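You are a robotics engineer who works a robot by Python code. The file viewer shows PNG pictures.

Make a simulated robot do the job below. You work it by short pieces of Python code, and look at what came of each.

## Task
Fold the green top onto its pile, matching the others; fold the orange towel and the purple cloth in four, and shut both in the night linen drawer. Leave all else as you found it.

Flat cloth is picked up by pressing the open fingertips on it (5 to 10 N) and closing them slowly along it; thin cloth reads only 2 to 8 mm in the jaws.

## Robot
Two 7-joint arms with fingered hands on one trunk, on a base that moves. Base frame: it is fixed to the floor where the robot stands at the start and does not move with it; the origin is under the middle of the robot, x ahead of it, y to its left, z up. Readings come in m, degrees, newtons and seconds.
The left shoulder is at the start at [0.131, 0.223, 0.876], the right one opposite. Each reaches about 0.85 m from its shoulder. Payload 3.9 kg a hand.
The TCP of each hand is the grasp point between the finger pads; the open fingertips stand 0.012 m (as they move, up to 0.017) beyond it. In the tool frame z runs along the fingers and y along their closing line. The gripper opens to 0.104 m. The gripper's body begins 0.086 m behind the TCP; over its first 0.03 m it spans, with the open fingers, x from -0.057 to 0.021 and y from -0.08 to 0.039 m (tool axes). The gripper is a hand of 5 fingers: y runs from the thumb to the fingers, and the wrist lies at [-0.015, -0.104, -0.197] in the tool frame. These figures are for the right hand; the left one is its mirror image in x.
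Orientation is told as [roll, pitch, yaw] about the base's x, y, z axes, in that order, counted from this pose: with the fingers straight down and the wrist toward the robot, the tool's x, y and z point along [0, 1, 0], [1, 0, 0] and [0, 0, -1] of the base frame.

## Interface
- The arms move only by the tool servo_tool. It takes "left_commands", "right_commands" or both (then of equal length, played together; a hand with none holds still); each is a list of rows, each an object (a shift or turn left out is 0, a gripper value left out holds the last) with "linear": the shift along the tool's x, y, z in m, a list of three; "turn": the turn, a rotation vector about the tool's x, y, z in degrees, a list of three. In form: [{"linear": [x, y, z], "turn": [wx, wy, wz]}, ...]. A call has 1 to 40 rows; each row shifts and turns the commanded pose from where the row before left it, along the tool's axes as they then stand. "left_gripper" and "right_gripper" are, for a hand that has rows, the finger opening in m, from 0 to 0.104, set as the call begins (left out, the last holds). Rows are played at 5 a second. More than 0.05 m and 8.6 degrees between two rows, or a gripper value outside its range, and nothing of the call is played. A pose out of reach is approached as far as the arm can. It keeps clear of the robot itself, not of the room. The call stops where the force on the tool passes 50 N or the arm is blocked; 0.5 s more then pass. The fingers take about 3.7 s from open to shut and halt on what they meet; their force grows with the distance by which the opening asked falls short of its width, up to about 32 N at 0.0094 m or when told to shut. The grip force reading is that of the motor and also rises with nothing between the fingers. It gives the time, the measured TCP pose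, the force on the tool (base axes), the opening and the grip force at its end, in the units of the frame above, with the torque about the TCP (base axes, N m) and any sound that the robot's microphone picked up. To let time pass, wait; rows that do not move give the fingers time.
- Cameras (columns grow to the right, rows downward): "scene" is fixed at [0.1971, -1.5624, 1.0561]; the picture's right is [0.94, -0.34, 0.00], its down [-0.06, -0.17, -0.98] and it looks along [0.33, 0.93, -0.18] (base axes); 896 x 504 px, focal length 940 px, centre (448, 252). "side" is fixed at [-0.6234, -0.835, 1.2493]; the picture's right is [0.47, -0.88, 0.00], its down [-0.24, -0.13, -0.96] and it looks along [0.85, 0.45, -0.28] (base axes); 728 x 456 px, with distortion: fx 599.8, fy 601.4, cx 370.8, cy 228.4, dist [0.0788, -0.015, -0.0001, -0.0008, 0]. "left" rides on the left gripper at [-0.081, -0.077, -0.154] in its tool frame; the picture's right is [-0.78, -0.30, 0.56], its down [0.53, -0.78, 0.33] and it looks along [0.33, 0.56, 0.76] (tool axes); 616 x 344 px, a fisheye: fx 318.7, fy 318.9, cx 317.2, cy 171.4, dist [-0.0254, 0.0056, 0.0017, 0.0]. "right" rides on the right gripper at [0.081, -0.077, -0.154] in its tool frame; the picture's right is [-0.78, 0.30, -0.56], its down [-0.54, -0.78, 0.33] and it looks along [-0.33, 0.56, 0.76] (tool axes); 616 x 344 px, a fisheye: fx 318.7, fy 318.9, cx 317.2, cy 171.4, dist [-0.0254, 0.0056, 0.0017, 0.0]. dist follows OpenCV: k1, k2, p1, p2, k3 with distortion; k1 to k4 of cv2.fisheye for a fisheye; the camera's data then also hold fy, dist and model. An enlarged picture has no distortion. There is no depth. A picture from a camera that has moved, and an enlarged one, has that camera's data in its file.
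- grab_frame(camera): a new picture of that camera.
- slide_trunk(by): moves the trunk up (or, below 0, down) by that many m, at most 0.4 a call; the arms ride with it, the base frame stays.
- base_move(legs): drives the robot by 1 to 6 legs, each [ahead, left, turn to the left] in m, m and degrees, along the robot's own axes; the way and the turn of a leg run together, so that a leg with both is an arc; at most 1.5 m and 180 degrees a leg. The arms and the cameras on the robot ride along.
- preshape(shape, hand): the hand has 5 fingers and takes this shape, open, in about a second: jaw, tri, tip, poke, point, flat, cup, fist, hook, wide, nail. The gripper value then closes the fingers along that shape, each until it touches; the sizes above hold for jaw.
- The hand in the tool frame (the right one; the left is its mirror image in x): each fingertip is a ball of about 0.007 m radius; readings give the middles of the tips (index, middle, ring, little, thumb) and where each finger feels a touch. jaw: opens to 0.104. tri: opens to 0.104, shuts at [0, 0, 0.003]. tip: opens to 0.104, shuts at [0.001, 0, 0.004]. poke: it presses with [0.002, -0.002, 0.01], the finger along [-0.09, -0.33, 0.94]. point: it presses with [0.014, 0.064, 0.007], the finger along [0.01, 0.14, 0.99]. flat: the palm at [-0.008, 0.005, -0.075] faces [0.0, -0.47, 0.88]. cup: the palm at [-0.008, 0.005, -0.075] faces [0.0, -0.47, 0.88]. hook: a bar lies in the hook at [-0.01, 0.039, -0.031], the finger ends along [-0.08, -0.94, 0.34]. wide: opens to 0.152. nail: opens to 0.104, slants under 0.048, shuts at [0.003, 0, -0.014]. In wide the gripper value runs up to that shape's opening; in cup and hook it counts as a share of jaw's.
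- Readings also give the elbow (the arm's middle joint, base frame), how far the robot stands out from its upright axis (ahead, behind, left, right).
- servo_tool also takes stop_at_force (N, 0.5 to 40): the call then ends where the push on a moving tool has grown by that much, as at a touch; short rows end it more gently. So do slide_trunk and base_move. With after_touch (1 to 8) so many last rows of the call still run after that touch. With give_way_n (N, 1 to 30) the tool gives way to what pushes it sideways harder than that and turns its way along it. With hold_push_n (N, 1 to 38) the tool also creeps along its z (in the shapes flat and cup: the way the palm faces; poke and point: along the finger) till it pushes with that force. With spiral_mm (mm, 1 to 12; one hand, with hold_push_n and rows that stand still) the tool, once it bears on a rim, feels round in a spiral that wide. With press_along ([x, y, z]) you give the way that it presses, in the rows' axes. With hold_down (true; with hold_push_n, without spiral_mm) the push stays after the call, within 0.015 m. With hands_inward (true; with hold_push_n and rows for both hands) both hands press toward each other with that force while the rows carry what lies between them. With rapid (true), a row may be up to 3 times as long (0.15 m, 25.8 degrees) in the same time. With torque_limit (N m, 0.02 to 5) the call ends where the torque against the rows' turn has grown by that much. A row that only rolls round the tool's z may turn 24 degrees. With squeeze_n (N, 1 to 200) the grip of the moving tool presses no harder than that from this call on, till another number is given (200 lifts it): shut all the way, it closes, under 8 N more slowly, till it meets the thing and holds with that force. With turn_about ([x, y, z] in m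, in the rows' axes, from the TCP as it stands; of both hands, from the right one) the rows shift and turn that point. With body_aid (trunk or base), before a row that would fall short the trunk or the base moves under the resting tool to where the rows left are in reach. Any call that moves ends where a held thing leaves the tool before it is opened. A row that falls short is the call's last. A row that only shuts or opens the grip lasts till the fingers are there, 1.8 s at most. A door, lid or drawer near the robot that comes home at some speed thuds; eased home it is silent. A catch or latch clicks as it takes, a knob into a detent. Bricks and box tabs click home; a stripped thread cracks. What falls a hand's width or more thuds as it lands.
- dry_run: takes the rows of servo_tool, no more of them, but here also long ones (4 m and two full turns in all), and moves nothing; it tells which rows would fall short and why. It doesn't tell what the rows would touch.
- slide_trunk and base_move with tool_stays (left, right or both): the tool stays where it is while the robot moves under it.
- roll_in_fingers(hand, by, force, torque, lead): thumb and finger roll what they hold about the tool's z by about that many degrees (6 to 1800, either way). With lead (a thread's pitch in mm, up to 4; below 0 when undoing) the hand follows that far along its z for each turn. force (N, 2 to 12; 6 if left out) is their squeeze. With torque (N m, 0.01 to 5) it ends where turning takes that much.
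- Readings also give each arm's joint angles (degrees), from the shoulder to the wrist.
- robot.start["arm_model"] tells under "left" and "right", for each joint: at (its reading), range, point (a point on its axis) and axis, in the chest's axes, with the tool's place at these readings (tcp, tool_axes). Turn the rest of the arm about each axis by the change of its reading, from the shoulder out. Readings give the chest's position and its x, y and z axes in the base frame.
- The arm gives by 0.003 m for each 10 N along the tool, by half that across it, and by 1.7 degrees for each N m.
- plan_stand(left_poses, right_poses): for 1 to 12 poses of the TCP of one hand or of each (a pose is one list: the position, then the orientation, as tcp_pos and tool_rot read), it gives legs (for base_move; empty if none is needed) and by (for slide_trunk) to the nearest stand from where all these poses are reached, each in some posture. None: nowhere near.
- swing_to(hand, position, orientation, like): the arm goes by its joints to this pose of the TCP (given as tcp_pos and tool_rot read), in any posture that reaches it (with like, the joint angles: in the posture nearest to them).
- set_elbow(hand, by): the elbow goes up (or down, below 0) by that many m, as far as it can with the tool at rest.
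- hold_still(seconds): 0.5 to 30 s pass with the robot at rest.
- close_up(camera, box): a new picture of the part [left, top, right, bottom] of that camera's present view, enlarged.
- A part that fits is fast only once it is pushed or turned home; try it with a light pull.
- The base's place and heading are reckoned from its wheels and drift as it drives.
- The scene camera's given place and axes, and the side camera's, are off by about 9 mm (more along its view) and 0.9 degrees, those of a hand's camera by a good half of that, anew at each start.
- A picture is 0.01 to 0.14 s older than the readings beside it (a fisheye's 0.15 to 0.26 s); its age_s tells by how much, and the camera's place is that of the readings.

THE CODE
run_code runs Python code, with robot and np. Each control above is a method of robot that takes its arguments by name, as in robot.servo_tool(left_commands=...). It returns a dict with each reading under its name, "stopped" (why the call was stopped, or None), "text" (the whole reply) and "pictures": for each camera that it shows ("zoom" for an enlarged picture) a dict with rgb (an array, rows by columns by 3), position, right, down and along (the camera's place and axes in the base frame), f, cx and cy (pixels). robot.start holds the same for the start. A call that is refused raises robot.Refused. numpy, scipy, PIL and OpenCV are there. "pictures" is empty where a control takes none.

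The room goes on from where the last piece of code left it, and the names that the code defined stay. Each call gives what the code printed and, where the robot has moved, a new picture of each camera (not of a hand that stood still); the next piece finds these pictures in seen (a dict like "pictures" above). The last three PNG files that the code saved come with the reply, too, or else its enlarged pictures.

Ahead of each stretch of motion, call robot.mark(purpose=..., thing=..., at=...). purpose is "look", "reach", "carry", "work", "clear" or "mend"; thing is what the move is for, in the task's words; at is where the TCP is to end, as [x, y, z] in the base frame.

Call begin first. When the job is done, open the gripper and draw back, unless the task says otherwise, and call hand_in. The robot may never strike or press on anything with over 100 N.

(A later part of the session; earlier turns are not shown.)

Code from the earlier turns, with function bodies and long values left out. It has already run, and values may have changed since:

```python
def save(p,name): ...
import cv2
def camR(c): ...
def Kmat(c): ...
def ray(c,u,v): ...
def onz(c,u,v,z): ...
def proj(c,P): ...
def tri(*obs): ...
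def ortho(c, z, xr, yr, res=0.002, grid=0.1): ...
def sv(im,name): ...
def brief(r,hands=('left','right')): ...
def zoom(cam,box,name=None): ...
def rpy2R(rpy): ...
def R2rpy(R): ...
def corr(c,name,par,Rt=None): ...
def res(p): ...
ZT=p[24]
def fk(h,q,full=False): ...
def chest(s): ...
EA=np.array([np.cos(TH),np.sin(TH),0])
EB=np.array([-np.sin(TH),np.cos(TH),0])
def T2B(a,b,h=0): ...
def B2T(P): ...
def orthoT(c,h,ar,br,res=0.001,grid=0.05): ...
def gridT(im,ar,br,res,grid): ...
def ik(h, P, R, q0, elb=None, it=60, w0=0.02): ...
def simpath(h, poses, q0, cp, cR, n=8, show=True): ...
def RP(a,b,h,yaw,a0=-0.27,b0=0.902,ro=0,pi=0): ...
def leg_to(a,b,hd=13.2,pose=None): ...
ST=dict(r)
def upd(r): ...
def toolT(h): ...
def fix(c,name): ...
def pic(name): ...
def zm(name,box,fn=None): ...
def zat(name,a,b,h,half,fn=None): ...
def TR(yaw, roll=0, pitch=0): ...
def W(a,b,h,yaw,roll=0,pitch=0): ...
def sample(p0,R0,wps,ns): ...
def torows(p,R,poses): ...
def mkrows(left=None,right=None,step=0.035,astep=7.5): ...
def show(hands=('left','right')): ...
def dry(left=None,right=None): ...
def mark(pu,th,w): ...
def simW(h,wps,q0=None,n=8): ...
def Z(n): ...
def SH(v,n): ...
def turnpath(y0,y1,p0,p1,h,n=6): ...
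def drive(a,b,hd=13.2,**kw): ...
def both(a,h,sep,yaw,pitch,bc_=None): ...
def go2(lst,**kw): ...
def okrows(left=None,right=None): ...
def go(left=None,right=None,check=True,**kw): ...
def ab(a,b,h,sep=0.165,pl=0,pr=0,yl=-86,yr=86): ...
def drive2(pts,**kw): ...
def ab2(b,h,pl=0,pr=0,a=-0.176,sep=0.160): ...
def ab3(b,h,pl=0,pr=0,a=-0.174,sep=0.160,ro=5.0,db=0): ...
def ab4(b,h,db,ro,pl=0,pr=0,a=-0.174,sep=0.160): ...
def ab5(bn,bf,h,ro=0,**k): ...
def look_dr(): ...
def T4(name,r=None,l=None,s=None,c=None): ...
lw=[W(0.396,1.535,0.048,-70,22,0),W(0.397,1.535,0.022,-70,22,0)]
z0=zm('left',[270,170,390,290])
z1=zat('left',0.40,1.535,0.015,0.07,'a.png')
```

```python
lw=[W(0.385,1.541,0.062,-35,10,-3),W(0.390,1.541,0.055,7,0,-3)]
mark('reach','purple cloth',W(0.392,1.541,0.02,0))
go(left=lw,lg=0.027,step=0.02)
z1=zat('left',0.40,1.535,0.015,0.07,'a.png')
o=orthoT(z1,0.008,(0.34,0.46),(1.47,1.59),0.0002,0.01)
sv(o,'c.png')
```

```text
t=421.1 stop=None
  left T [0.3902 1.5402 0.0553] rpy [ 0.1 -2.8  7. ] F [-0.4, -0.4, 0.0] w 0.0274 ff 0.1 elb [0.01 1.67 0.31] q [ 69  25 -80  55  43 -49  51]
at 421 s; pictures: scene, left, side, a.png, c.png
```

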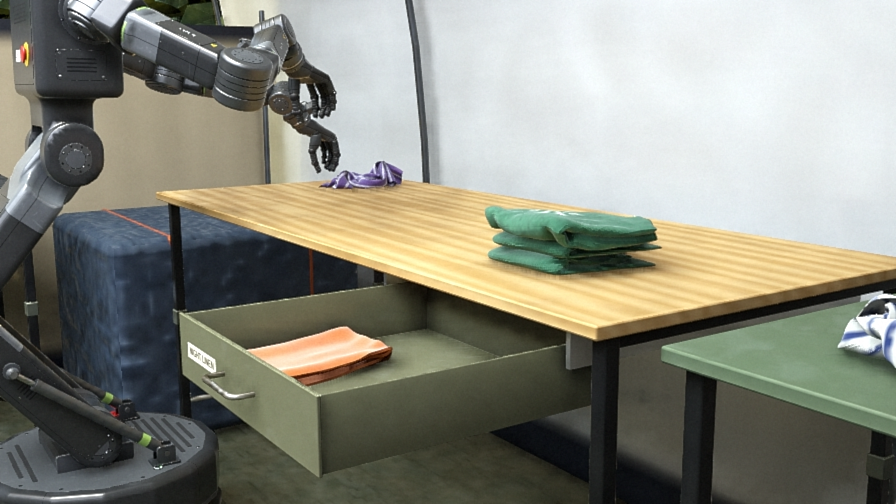

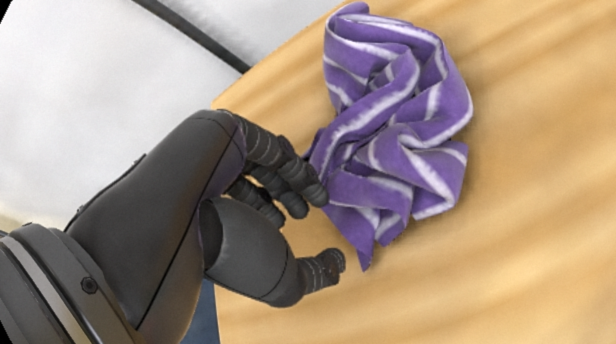

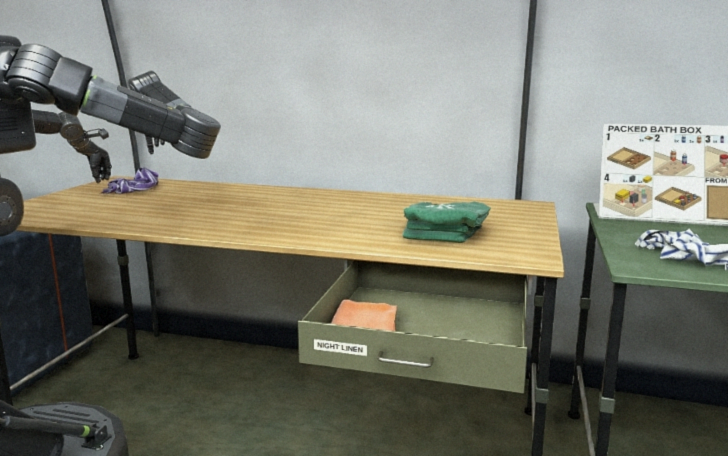

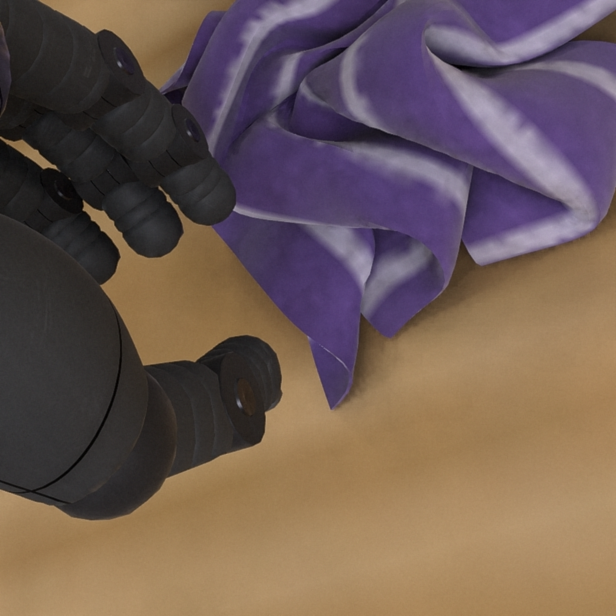

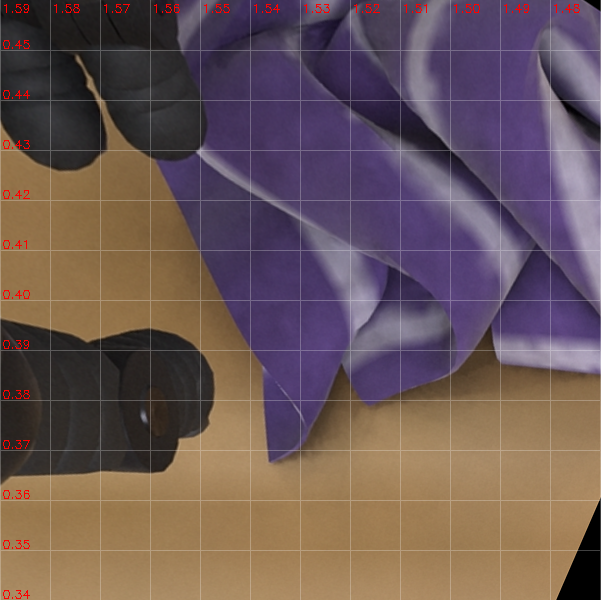

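```python
go(left=[W(0.390,1.538,0.027,7,0,-3)],lg=0.02,step=0.015,quiet=True)
upd(robot.servo_tool(left_commands=Z(7),hold_push_n=6)); show(['left']); print(ST['left_touch'])
z0=zm('left',[270,170,390,290])
upd(robot.servo_tool(left_commands=Z(8),left_gripper=0,hold_push_n=6)); show(['left'])
z1=zm('left',[270,170,390,290])
sv(np.hstack([z0['rgb'],z1['rgb']]).astype(np.uint8),'a.png')
zr=zm('right',[165,0,305,110],'b.png')
```

```text
t=423.6 stop=None
  left T [0.3903 1.5383 0.0166] rpy [ 0.1 -2.8  6.9] F [-1.3, -0.1, 6.0] w 0.0199 ff 0.1 elb [0.01 1.65 0.3 ] q [ 67  22 -82  48  43 -44  51]
[None, None, None, None, [-0.0025, -0.021, 0.0118]]
t=426.6 stop=None
  left T [0.3911 1.5378 0.016 ] rpy [ 0.1 -3.   6.9] F [-0.1, -0.3, 5.2] w 0.0 ff 32.3 elb [0.01 1.65 0.3 ] q [ 67  22 -82  48  42 -44  51]
at 427 s; pictures: scene, left, side, a.png, b.png
```

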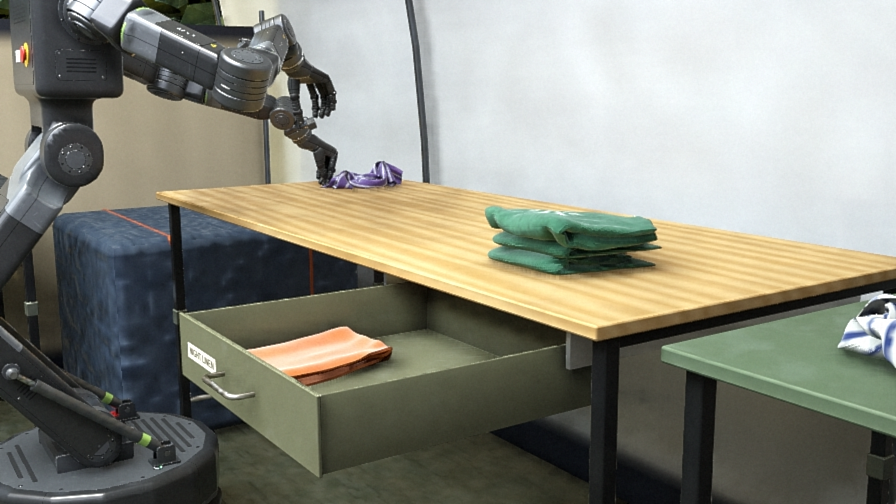

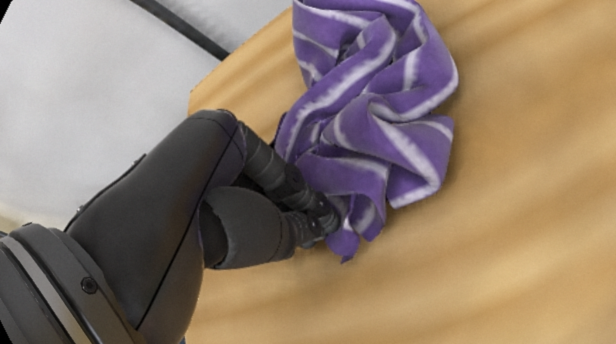

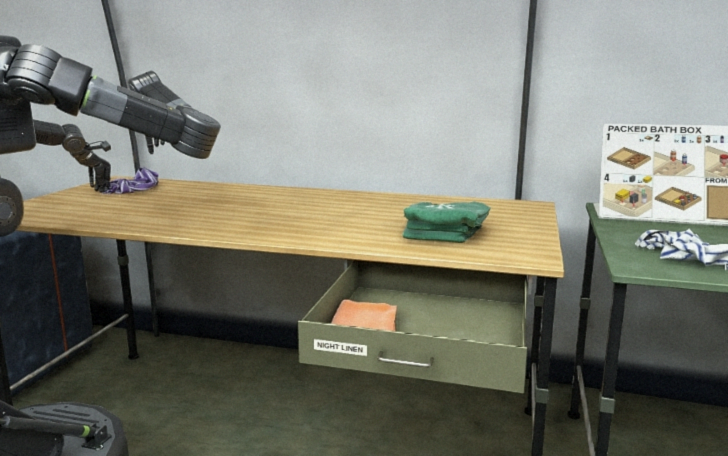

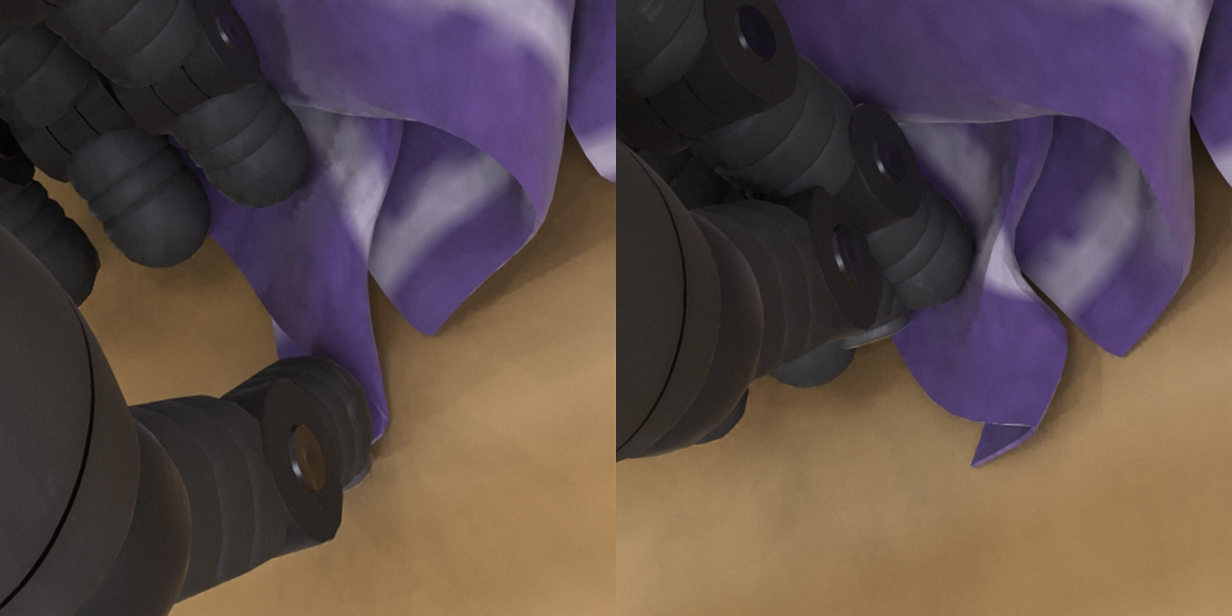

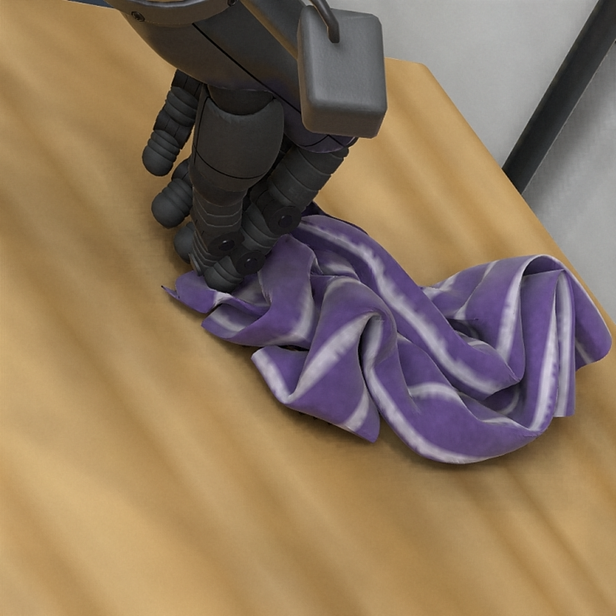

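```python
mark('carry','purple cloth',W(0.38,1.54,0.06,0))
go(left=[W(0.382,1.538,0.055,7,0,-3)],step=0.01)
z1=zat('left',0.40,1.535,0.015,0.07,'a.png')
zr=zm('right',[165,0,305,110],'b.png')
sv(orthoT(z1,0.004,(0.34,0.46),(1.47,1.59),0.0002,0.01),'c.png')
```

```text
t=429.3 stop=None
  left T [0.3814 1.5386 0.0524] rpy [ 0.  -3.   6.9] F [-0.2, -0.5, 0.7] w 0.0 ff 2.7 elb [0.   1.68 0.31] q [ 69  26 -81  58  41 -50  54]
at 429 s; pictures: scene, left, side, a.png, b.png, c.png
```

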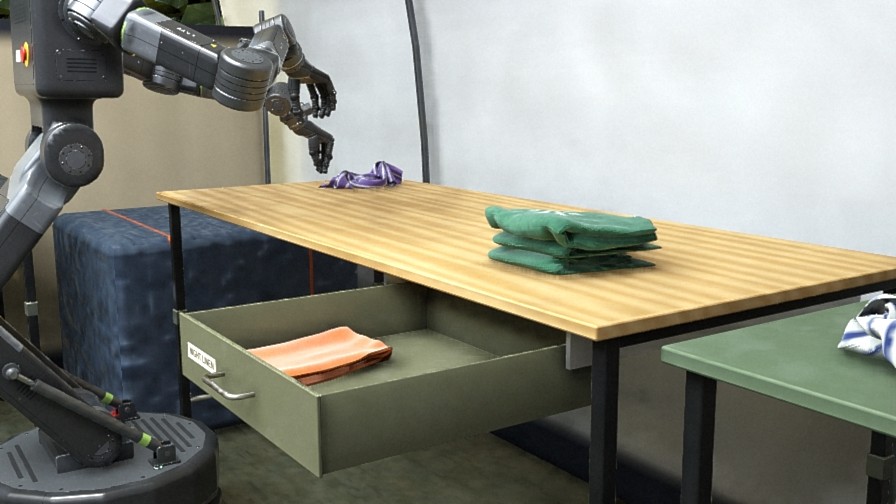

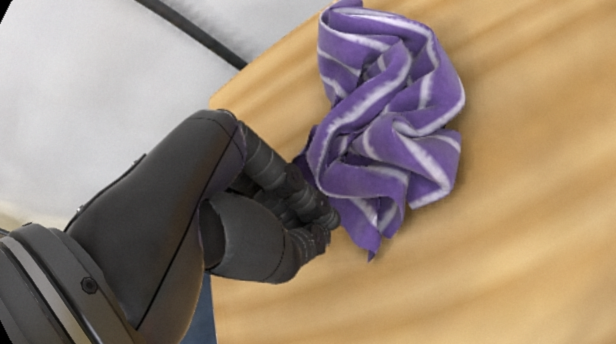

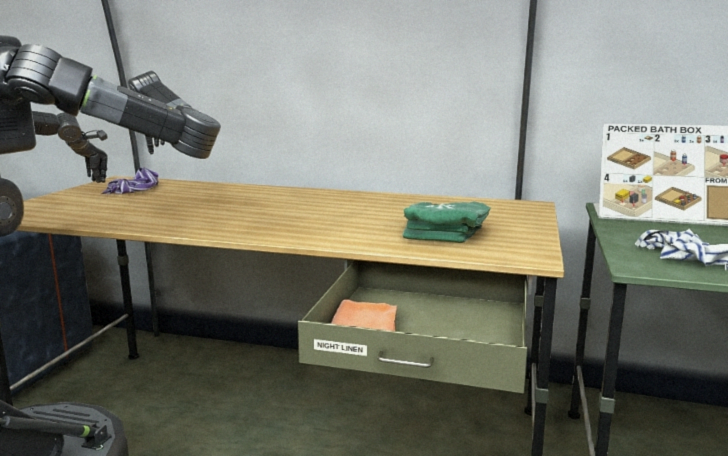

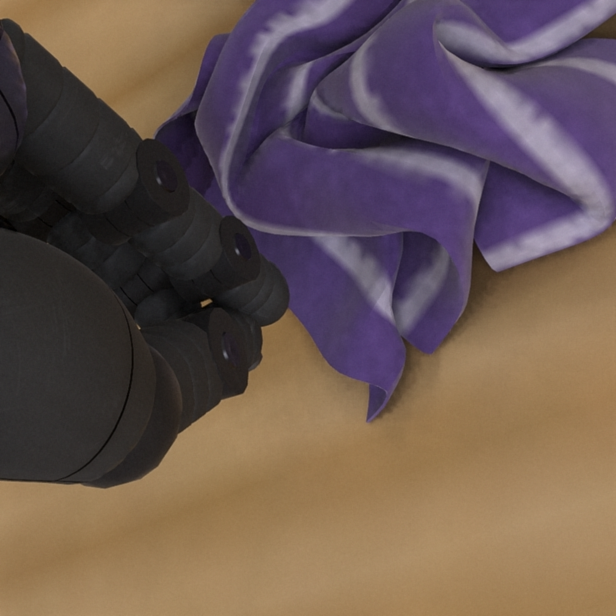

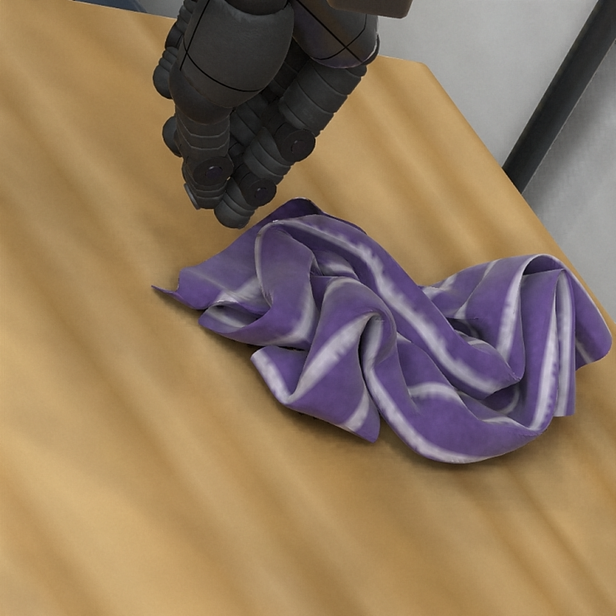

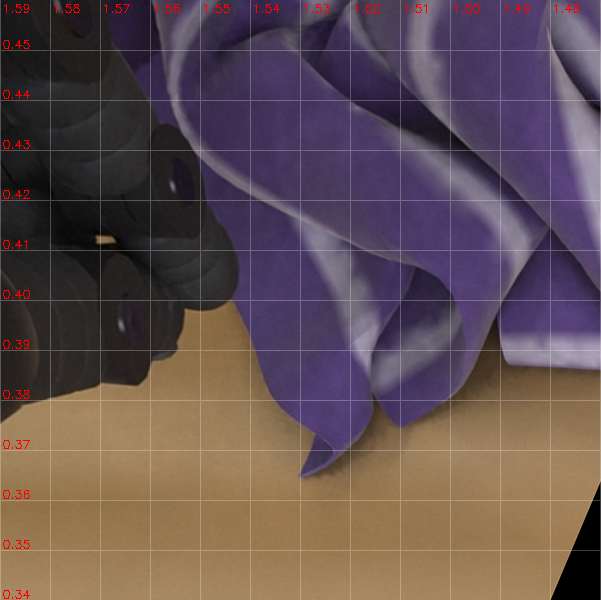

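```python
def Wp(pt,a,b,h,yaw,roll=0,pitch=0):
    R=TR(yaw,roll,pitch); return (T2B(a,b,h)-R@np.array(pt),R)
th=[0,-0.0282,0.0023]
lw=[Wp(th,0.376,1.531,0.05,4,0,-20),Wp(th,0.384,1.528,0.024,0,0,-31)]
mark('mend','purple cloth',Wp(th,0.27,1.535,0.014,0,0,-31))
go(left=lw,lg=0.04,step=0.012,quiet=True)
p,R=toolT('left'); dn=[float(x) for x in R.T@np.array([0,0,-1.])]
upd(robot.servo_tool(left_commands=Z(7),hold_push_n=4,press_along=dn)); show(['left']); print(ST['left_touch'],ST['left_fingertips'])
z0=zm('left',[260,170,400,310])
v=R.T@(-0.115*EA+0.012*EB)
upd(robot.servo_tool(left_commands=SH(v,12),hold_push_n=4,press_along=dn)); show(['left'])
z1=zm('left',[260,120,460,320])
sv(np.hstack([z0['rgb'],z1['rgb']]).astype(np.uint8),'a.png')
zr=zm('right',[90,0,310,150],'b.png')
```

```text
t=432.7 stop=None
  left T [0.4071 1.5283 0.0313] rpy [ -0.1 -31.    0.3] F [-0.3, -0.4, 0.8] w 0.0391 ff 0.0 elb [-0.03  1.69  0.25] q [ 55  27 -75  61 -14 -32  89]
[None, None, None, None, [-0.0025, -0.021, 0.0118]] [[-0.0063, 0.027, 0.0043], [0.0109, 0.0265, 0.0035], [0.0274, 0.0285, 0.0001], [0.0431, 0.0305, -0.012], [0.0007, -0.0279, 0.0032]]
t=435.6 stop=None
  left T [0.2919 1.5395 0.0305] rpy [ -0.3 -31.2   0.4] F [1.1, 0.1, 5.5] w 0.0396 ff 0.0 elb [-0.1   1.76  0.24] q [ 42  42 -71  92 -20 -46  90]
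at 436 s; pictures: scene, left, side, a.png, b.png
```

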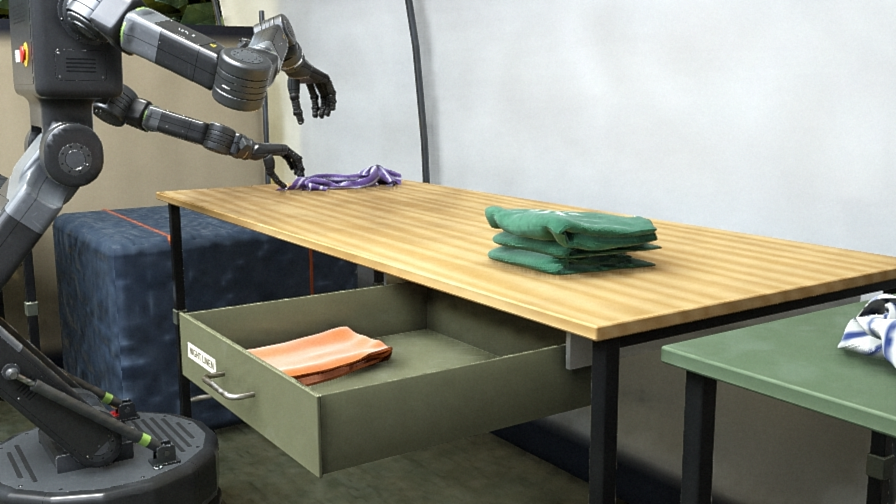

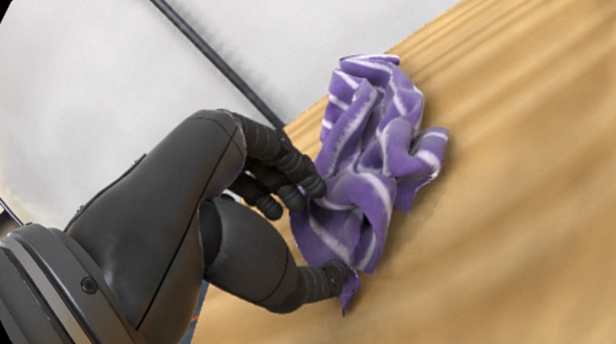

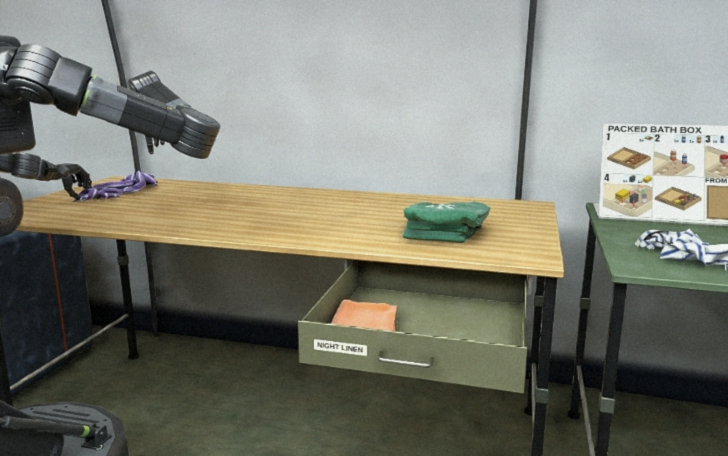

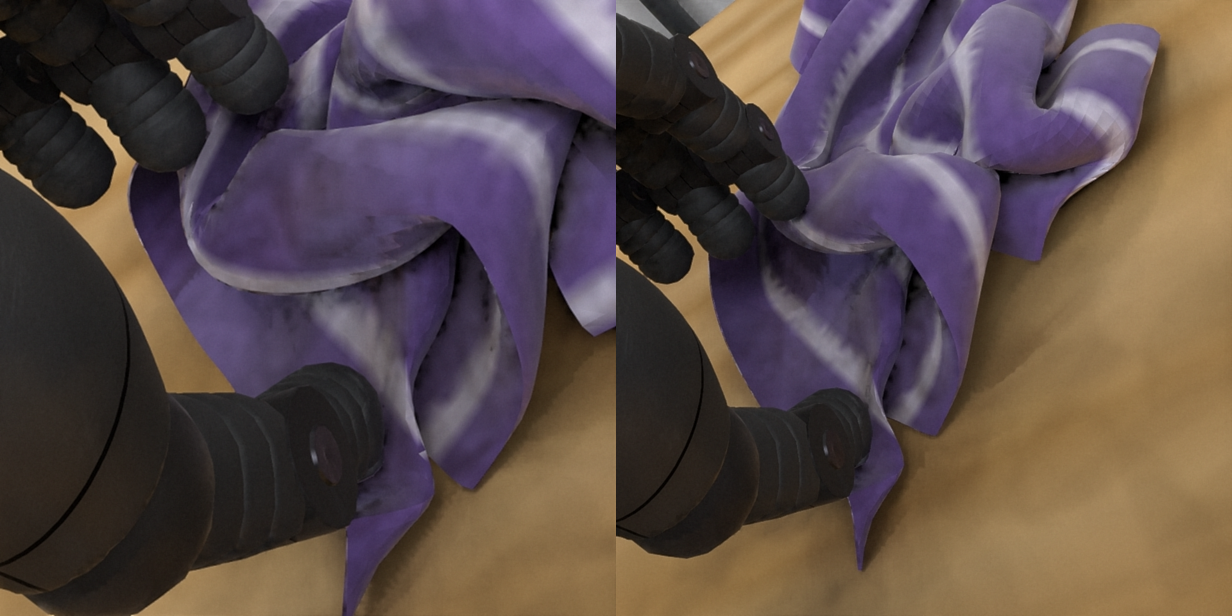

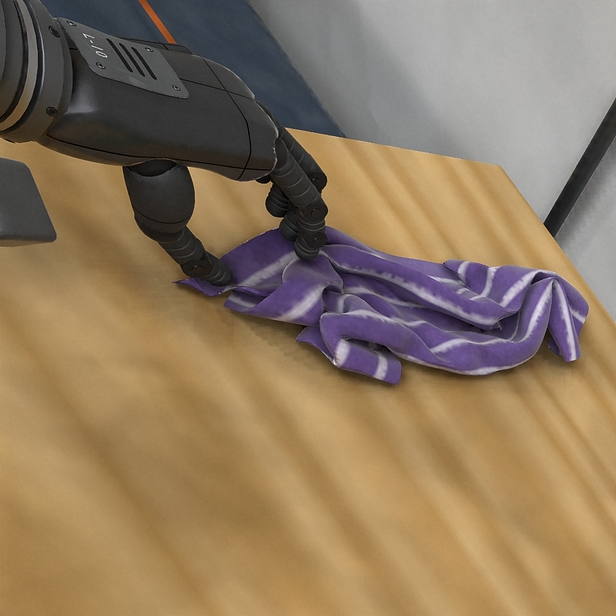

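```python
z1=zm('left',[260,150,440,330])
o=orthoT(z1,0.006,(0.23,0.39),(1.46,1.62),0.00025,0.02)
o2=orthoT(zr,0.012,(0.23,0.39),(1.46,1.62),0.00025,0.02)
p,R=toolT('left')
for t in ST['left_fingertips']: print(B2T(p+R@np.array(t)))
sv(np.hstack([o,o2]),'a.png')
```

```text
[0.3172 1.5334 0.0409]
[0.3163 1.5506 0.0412]
[0.3162 1.5671 0.0451]
[0.3116 1.5828 0.0564]
[0.2691 1.5402 0.0142]
at 436 s; pictures: a.png
```

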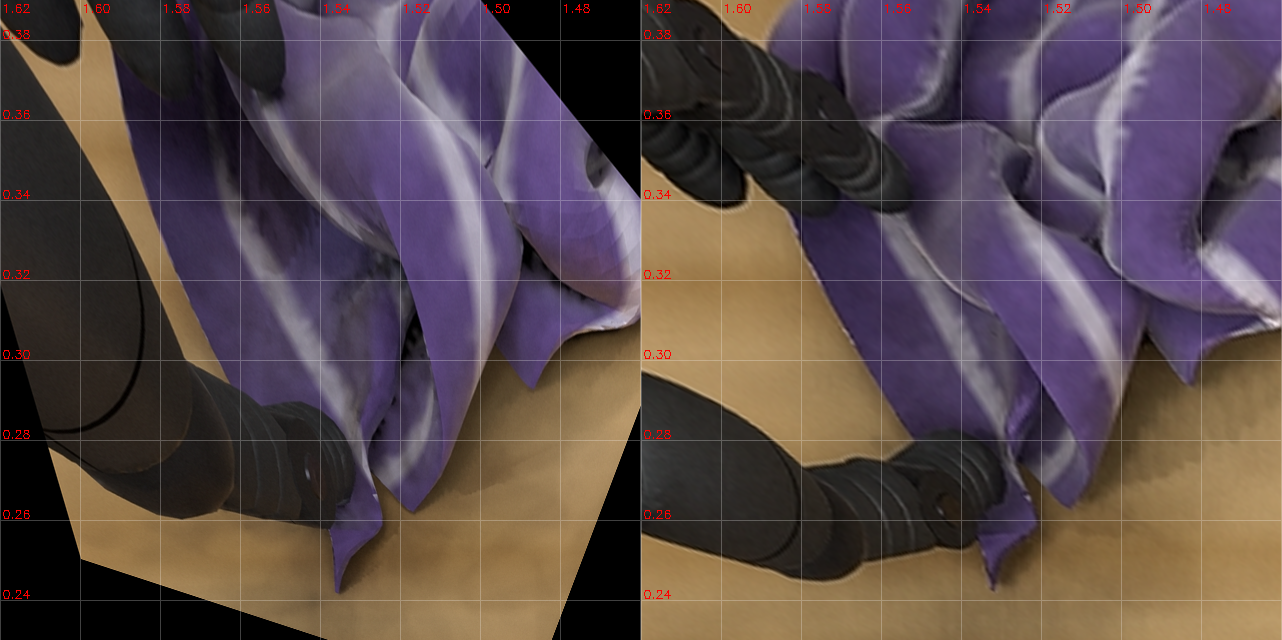

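```python
th=[0.0007,-0.0279,0.003]
lw=[Wp(th,0.2691,1.5402,0.0143,12,0,-26),Wp(th,0.2691,1.5402,0.0143,23,0,-15),Wp(th,0.2691,1.5402,0.0141,25,0,0.3)]
mark('reach','purple cloth',lw[-1])
go(left=lw,astep=5,quiet=True)
upd(robot.servo_tool(left_commands=Z(4),hold_push_n=7)); show(['left']); print(ST['left_touch'])
z0=zm('left',[260,160,400,300])
upd(robot.servo_tool(left_commands=SH([0,0,0.002],8)+Z(3),left_gripper=0,hold_push_n=7)); show(['left'])
z1=zm('left',[260,160,400,300])
sv(np.hstack([z0['rgb'],z1['rgb']]).astype(np.uint8),'a.png')
zr=zm('right',[90,0,310,150],'b.png')
```

```text
t=439.9 stop=None
  left T [0.2952 1.5522 0.0158] rpy [-0.1  0.1 24.8] F [-0.4, -0.1, 6.8] w 0.0409 ff 0.1 elb [-0.05  1.7   0.24] q [ 51  30 -63  78  21 -72  71]
[None, None, None, None, [-0.0025, -0.021, 0.0118]]
t=444.3 stop=None
  left T [0.2953 1.5511 0.0163] rpy [-0.1  0.3 24.7] F [-1.1, -0.4, 7.1] w 0.0 ff 31.1 elb [-0.05  1.7   0.24] q [ 51  30 -62  77  22 -72  71]
at 444 s; pictures: scene, left, side, a.png, b.png
```

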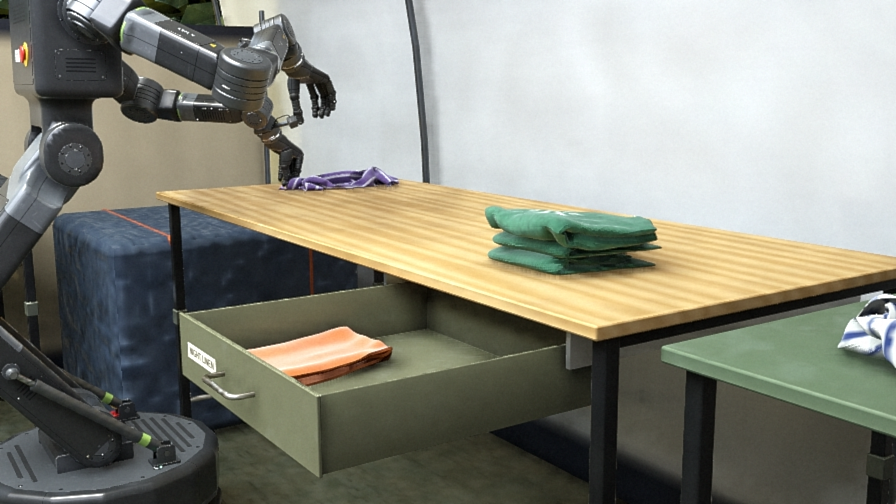

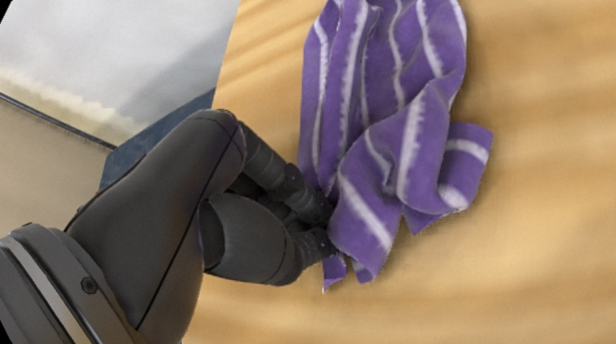

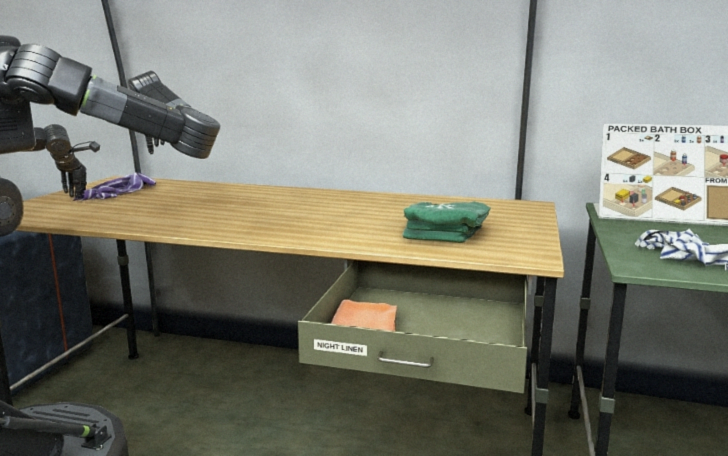

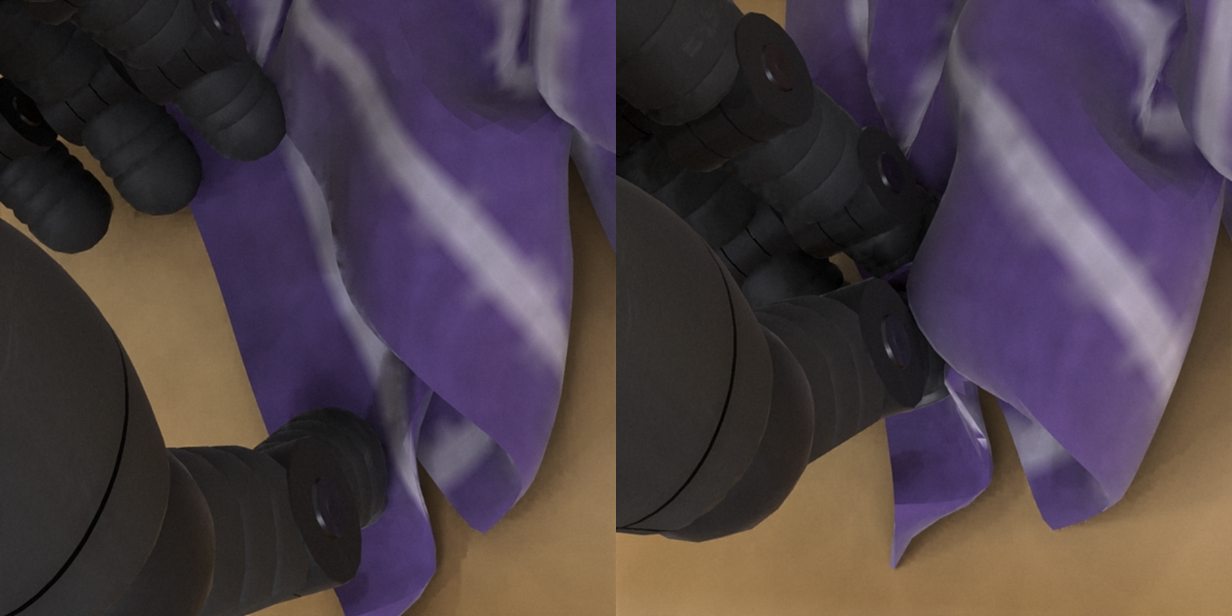

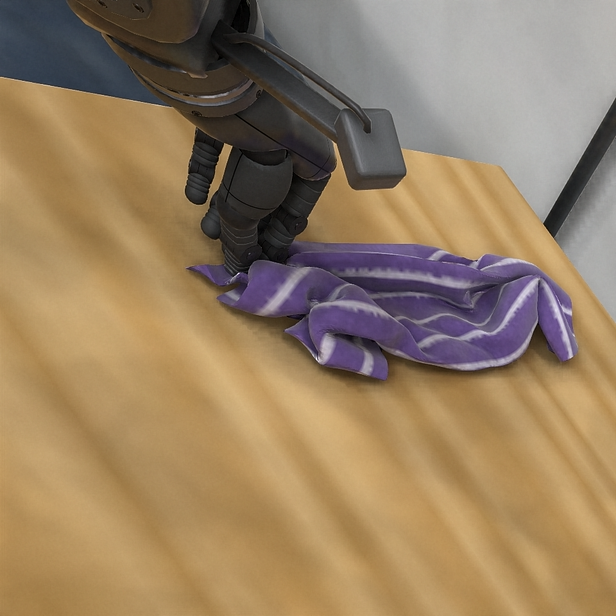

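```python
mark('carry','purple cloth',W(0.28,1.5,0.40,0))
go(left=[W(0.292,1.553,0.07,22,0,-3)],step=0.012)
z1=zm('left',[240,140,440,340],'a.png')
zr=zm('right',[90,0,310,150],'b.png')
```

```text
t=445.7 stop=None
  left T [0.2918 1.5535 0.0662] rpy [ 0.1 -2.7 22.4] F [-0.1, -0.4, 0.0] w 0.0 ff 31.8 elb [-0.05  1.72  0.26] q [ 53  34 -61  86  22 -77  70]
at 446 s; pictures: scene, left, side, a.png, b.png
```

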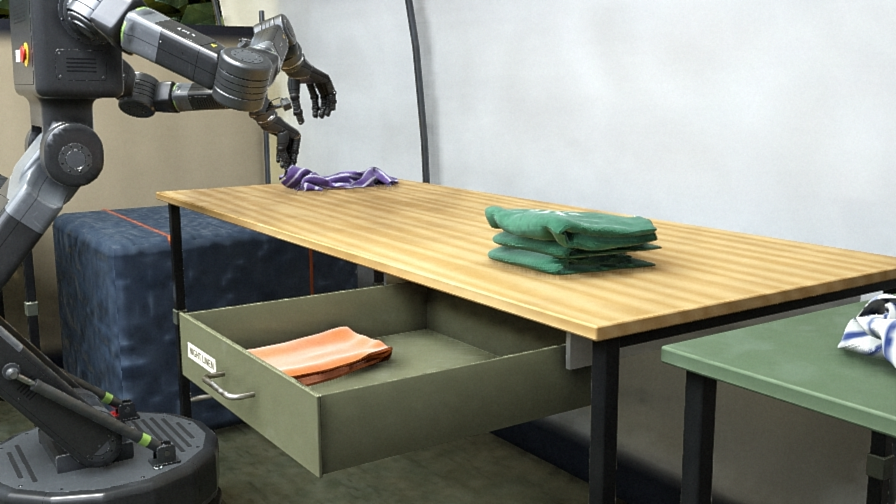

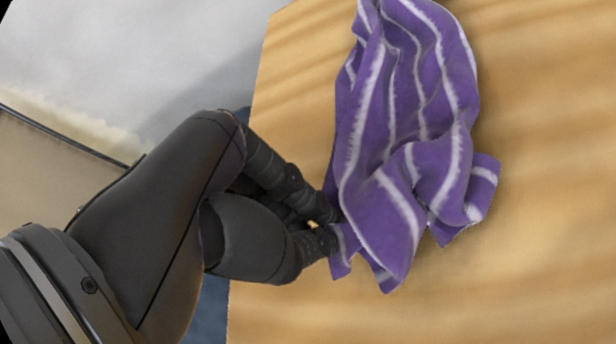

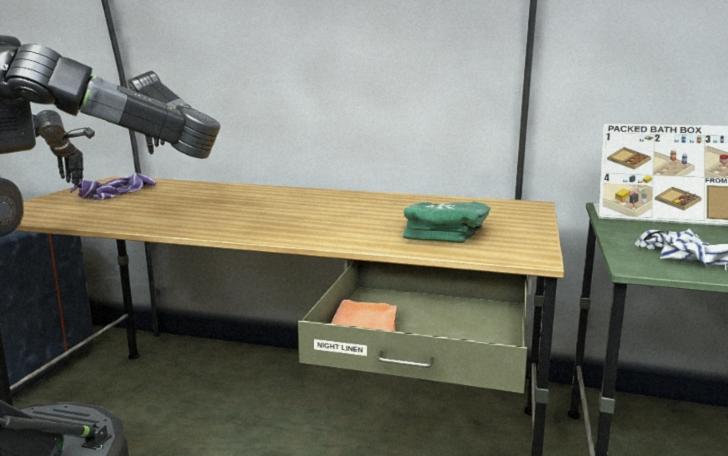

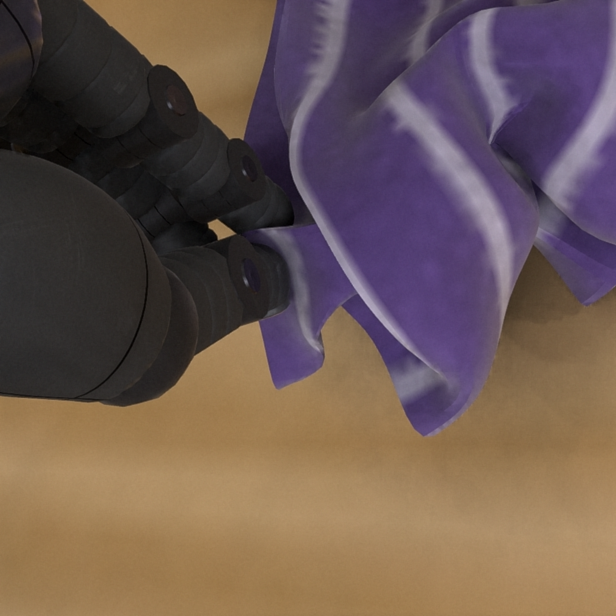

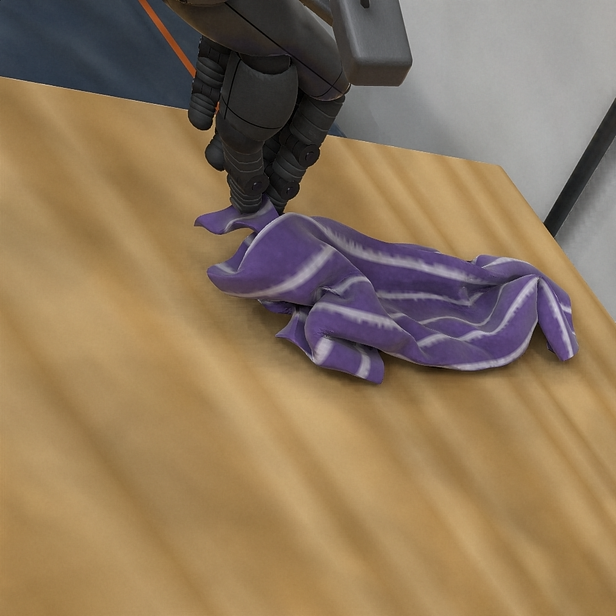

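```python
lw=[W(0.30,1.54,0.16,10,0,-15),W(0.30,1.50,0.32,-5,0,-32),W(0.30,1.47,0.48,-12,0,-48)]
mark('carry','purple cloth',lw[-1])
go(left=lw,step=0.028)
zs=zat('side',0.3,1.47,0.25,0.42,'a.png')
zc=zat('scene',0.3,1.47,0.25,0.5,'b.png')
```

```text
t=449.7 stop=None
  left T [0.2988 1.468  0.4792] rpy [  0.7 -48.1 -12.6] F [-0.4, -0.4, 0.3] w 0.0 ff 31.9 elb [-0.03  1.76  0.38] q [ 77  42 -51 113  25 -64  51]
at 450 s; pictures: scene, left, side, a.png, b.png
```

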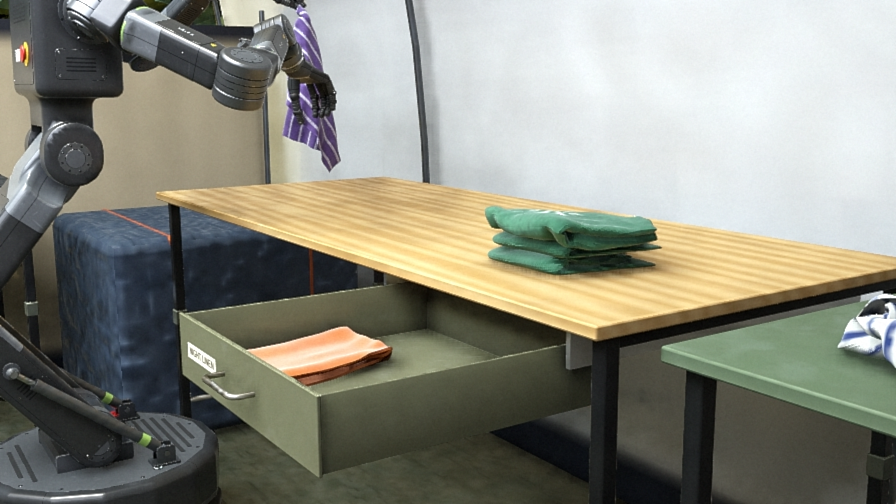

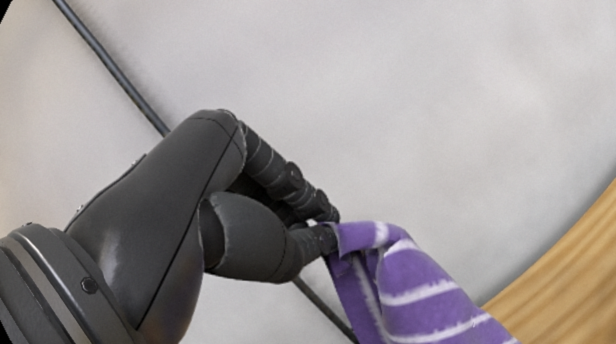

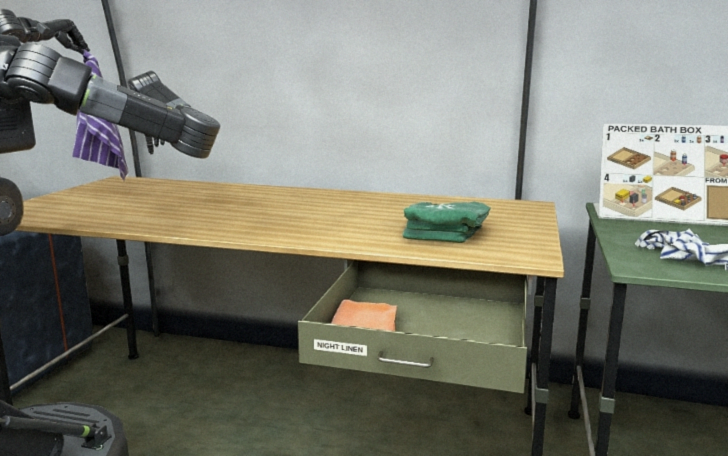

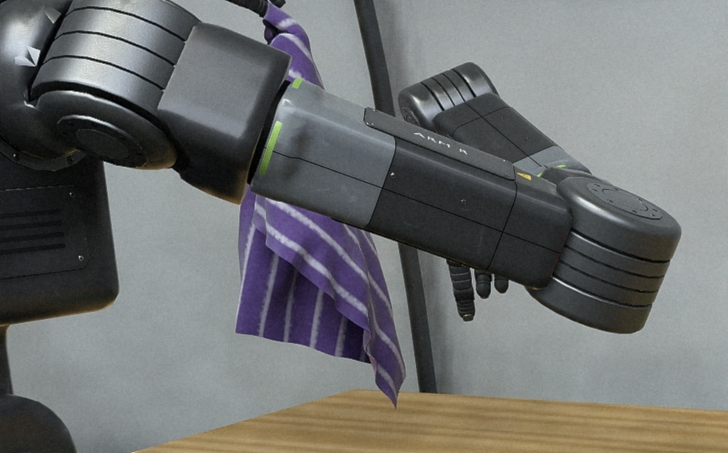

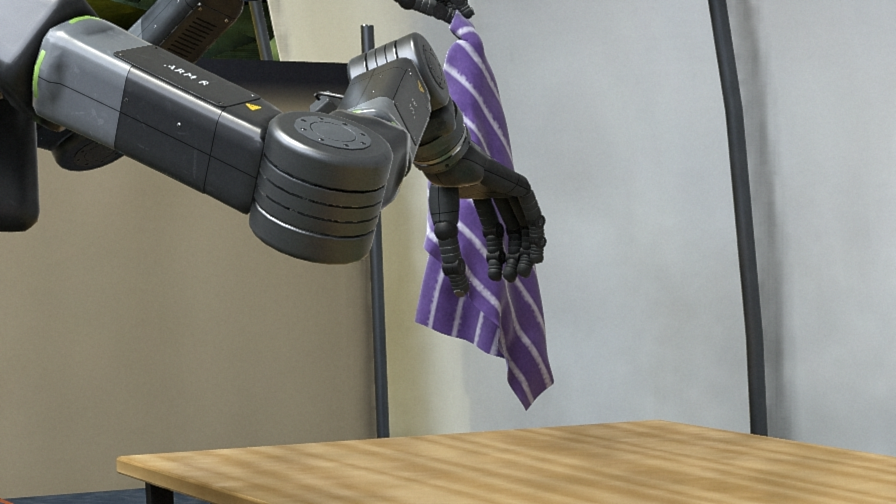

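```python
cr=pic('right'); sv(cv2.resize(cr['rgb'].astype(np.uint8),None,fx=2,fy=2,interpolation=cv2.INTER_CUBIC),'a.png')
for nm,ob in dict(A=[(zs,237,333),(zc,416,321)],D=[(zs,396,409),(zc,528,410)],M=[(zs,368,362),(zc,503,357)]).items():
    t=tri(*ob); print(nm,B2T(t[0]),t[1])
z2=zm('side',[50,90,160,190],'b.png'); z3=zm('scene',[240,0,390,180],'c.png')
```

```text
A [0.2781 1.5164 0.1457] [0.0011, 0.0011]
D [0.3501 1.3892 0.0557] [0.0014, 0.0014]
M [0.3261 1.3989 0.1118] [0.0001, 0.0001]
at 455 s; pictures: a.png, b.png, c.png
```

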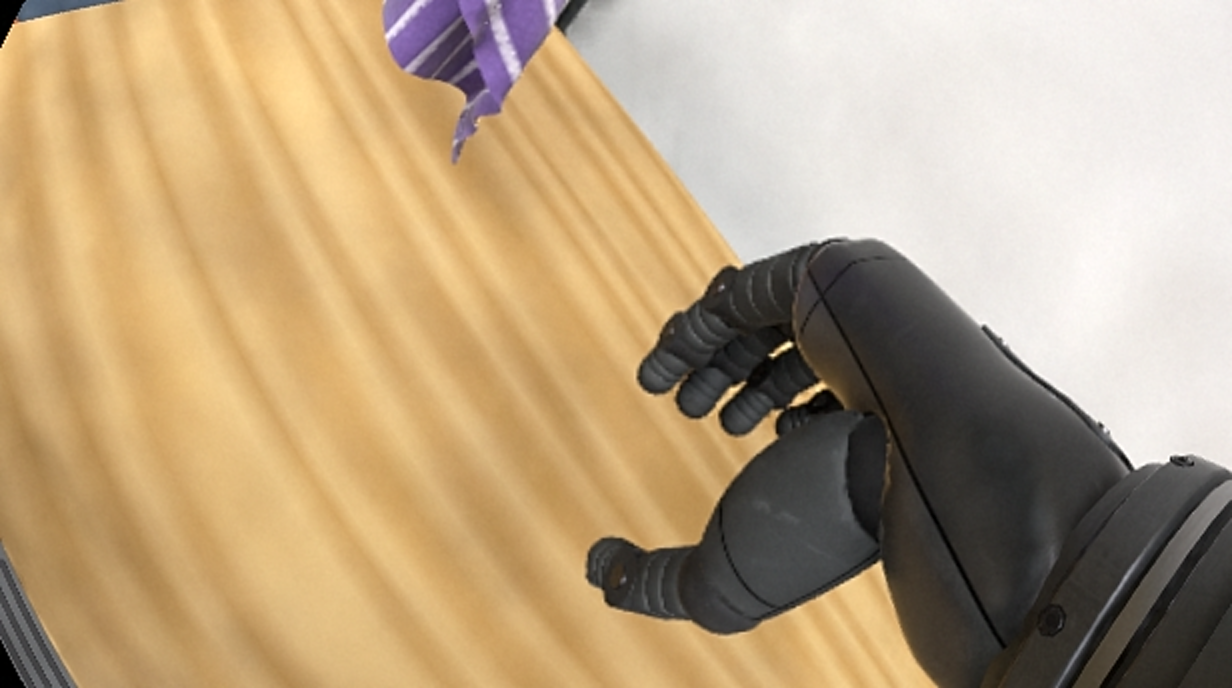

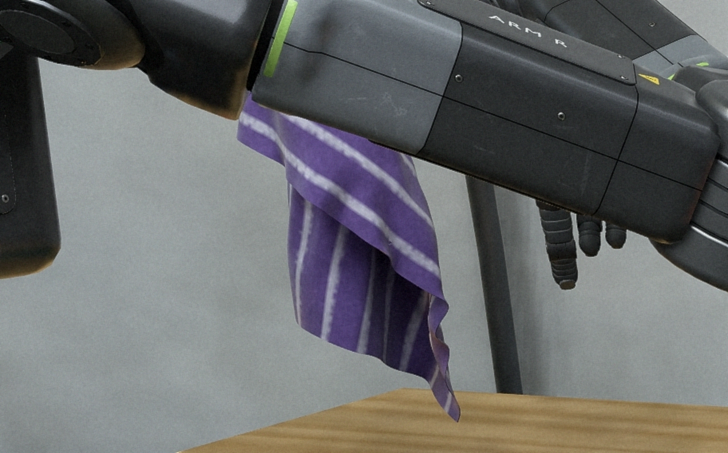

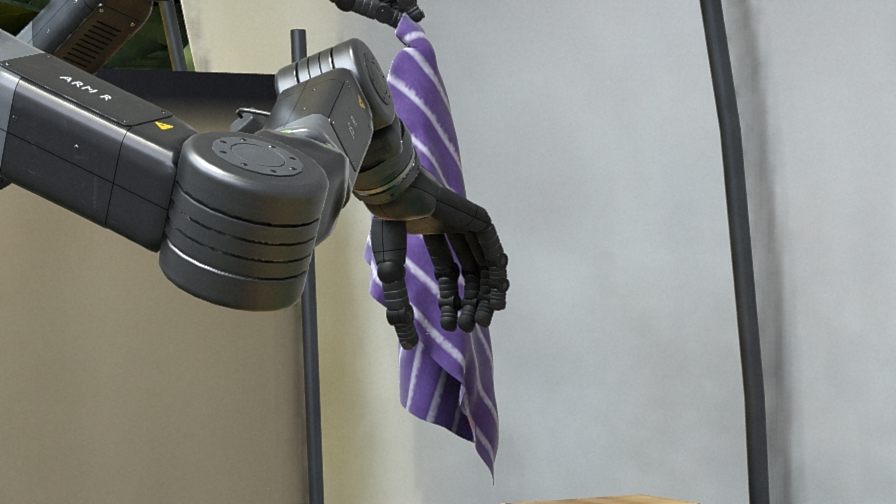

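```python
zl=zm('left',[290,190,440,344],'a.png')
z2=zm('side',[55,35,125,85],'b.png'); z3=zm('scene',[262,0,342,50],'c.png')
zs=zm('side',[50,90,160,190]); zc=zm('scene',[240,0,390,180])
for nm,ob in dict(B=[(zs,238,142),(zc,365,258)],D=[(zs,458,421),(zc,494,484)],K=[(zs,300,325),(zc,402,403)]).items():
    t=tri(*ob); print(nm,B2T(t[0]),t[1])
cs=pic('scene'); print(B2T(onz(cs,157,193,ZT)),B2T(onz(cs,380,177,ZT)))
```

```text
B [0.2842 1.4993 0.2597] [0.0015, 0.0015]
D [0.3628 1.4027 0.0512] [0.0005, 0.0005]
K [0.3133 1.4904 0.1251] [0.0015, 0.0015]
[-0.0179  1.6509  0.    ] [0.6717 1.6905 0.    ]
at 455 s; pictures: a.png, b.png, c.png
```

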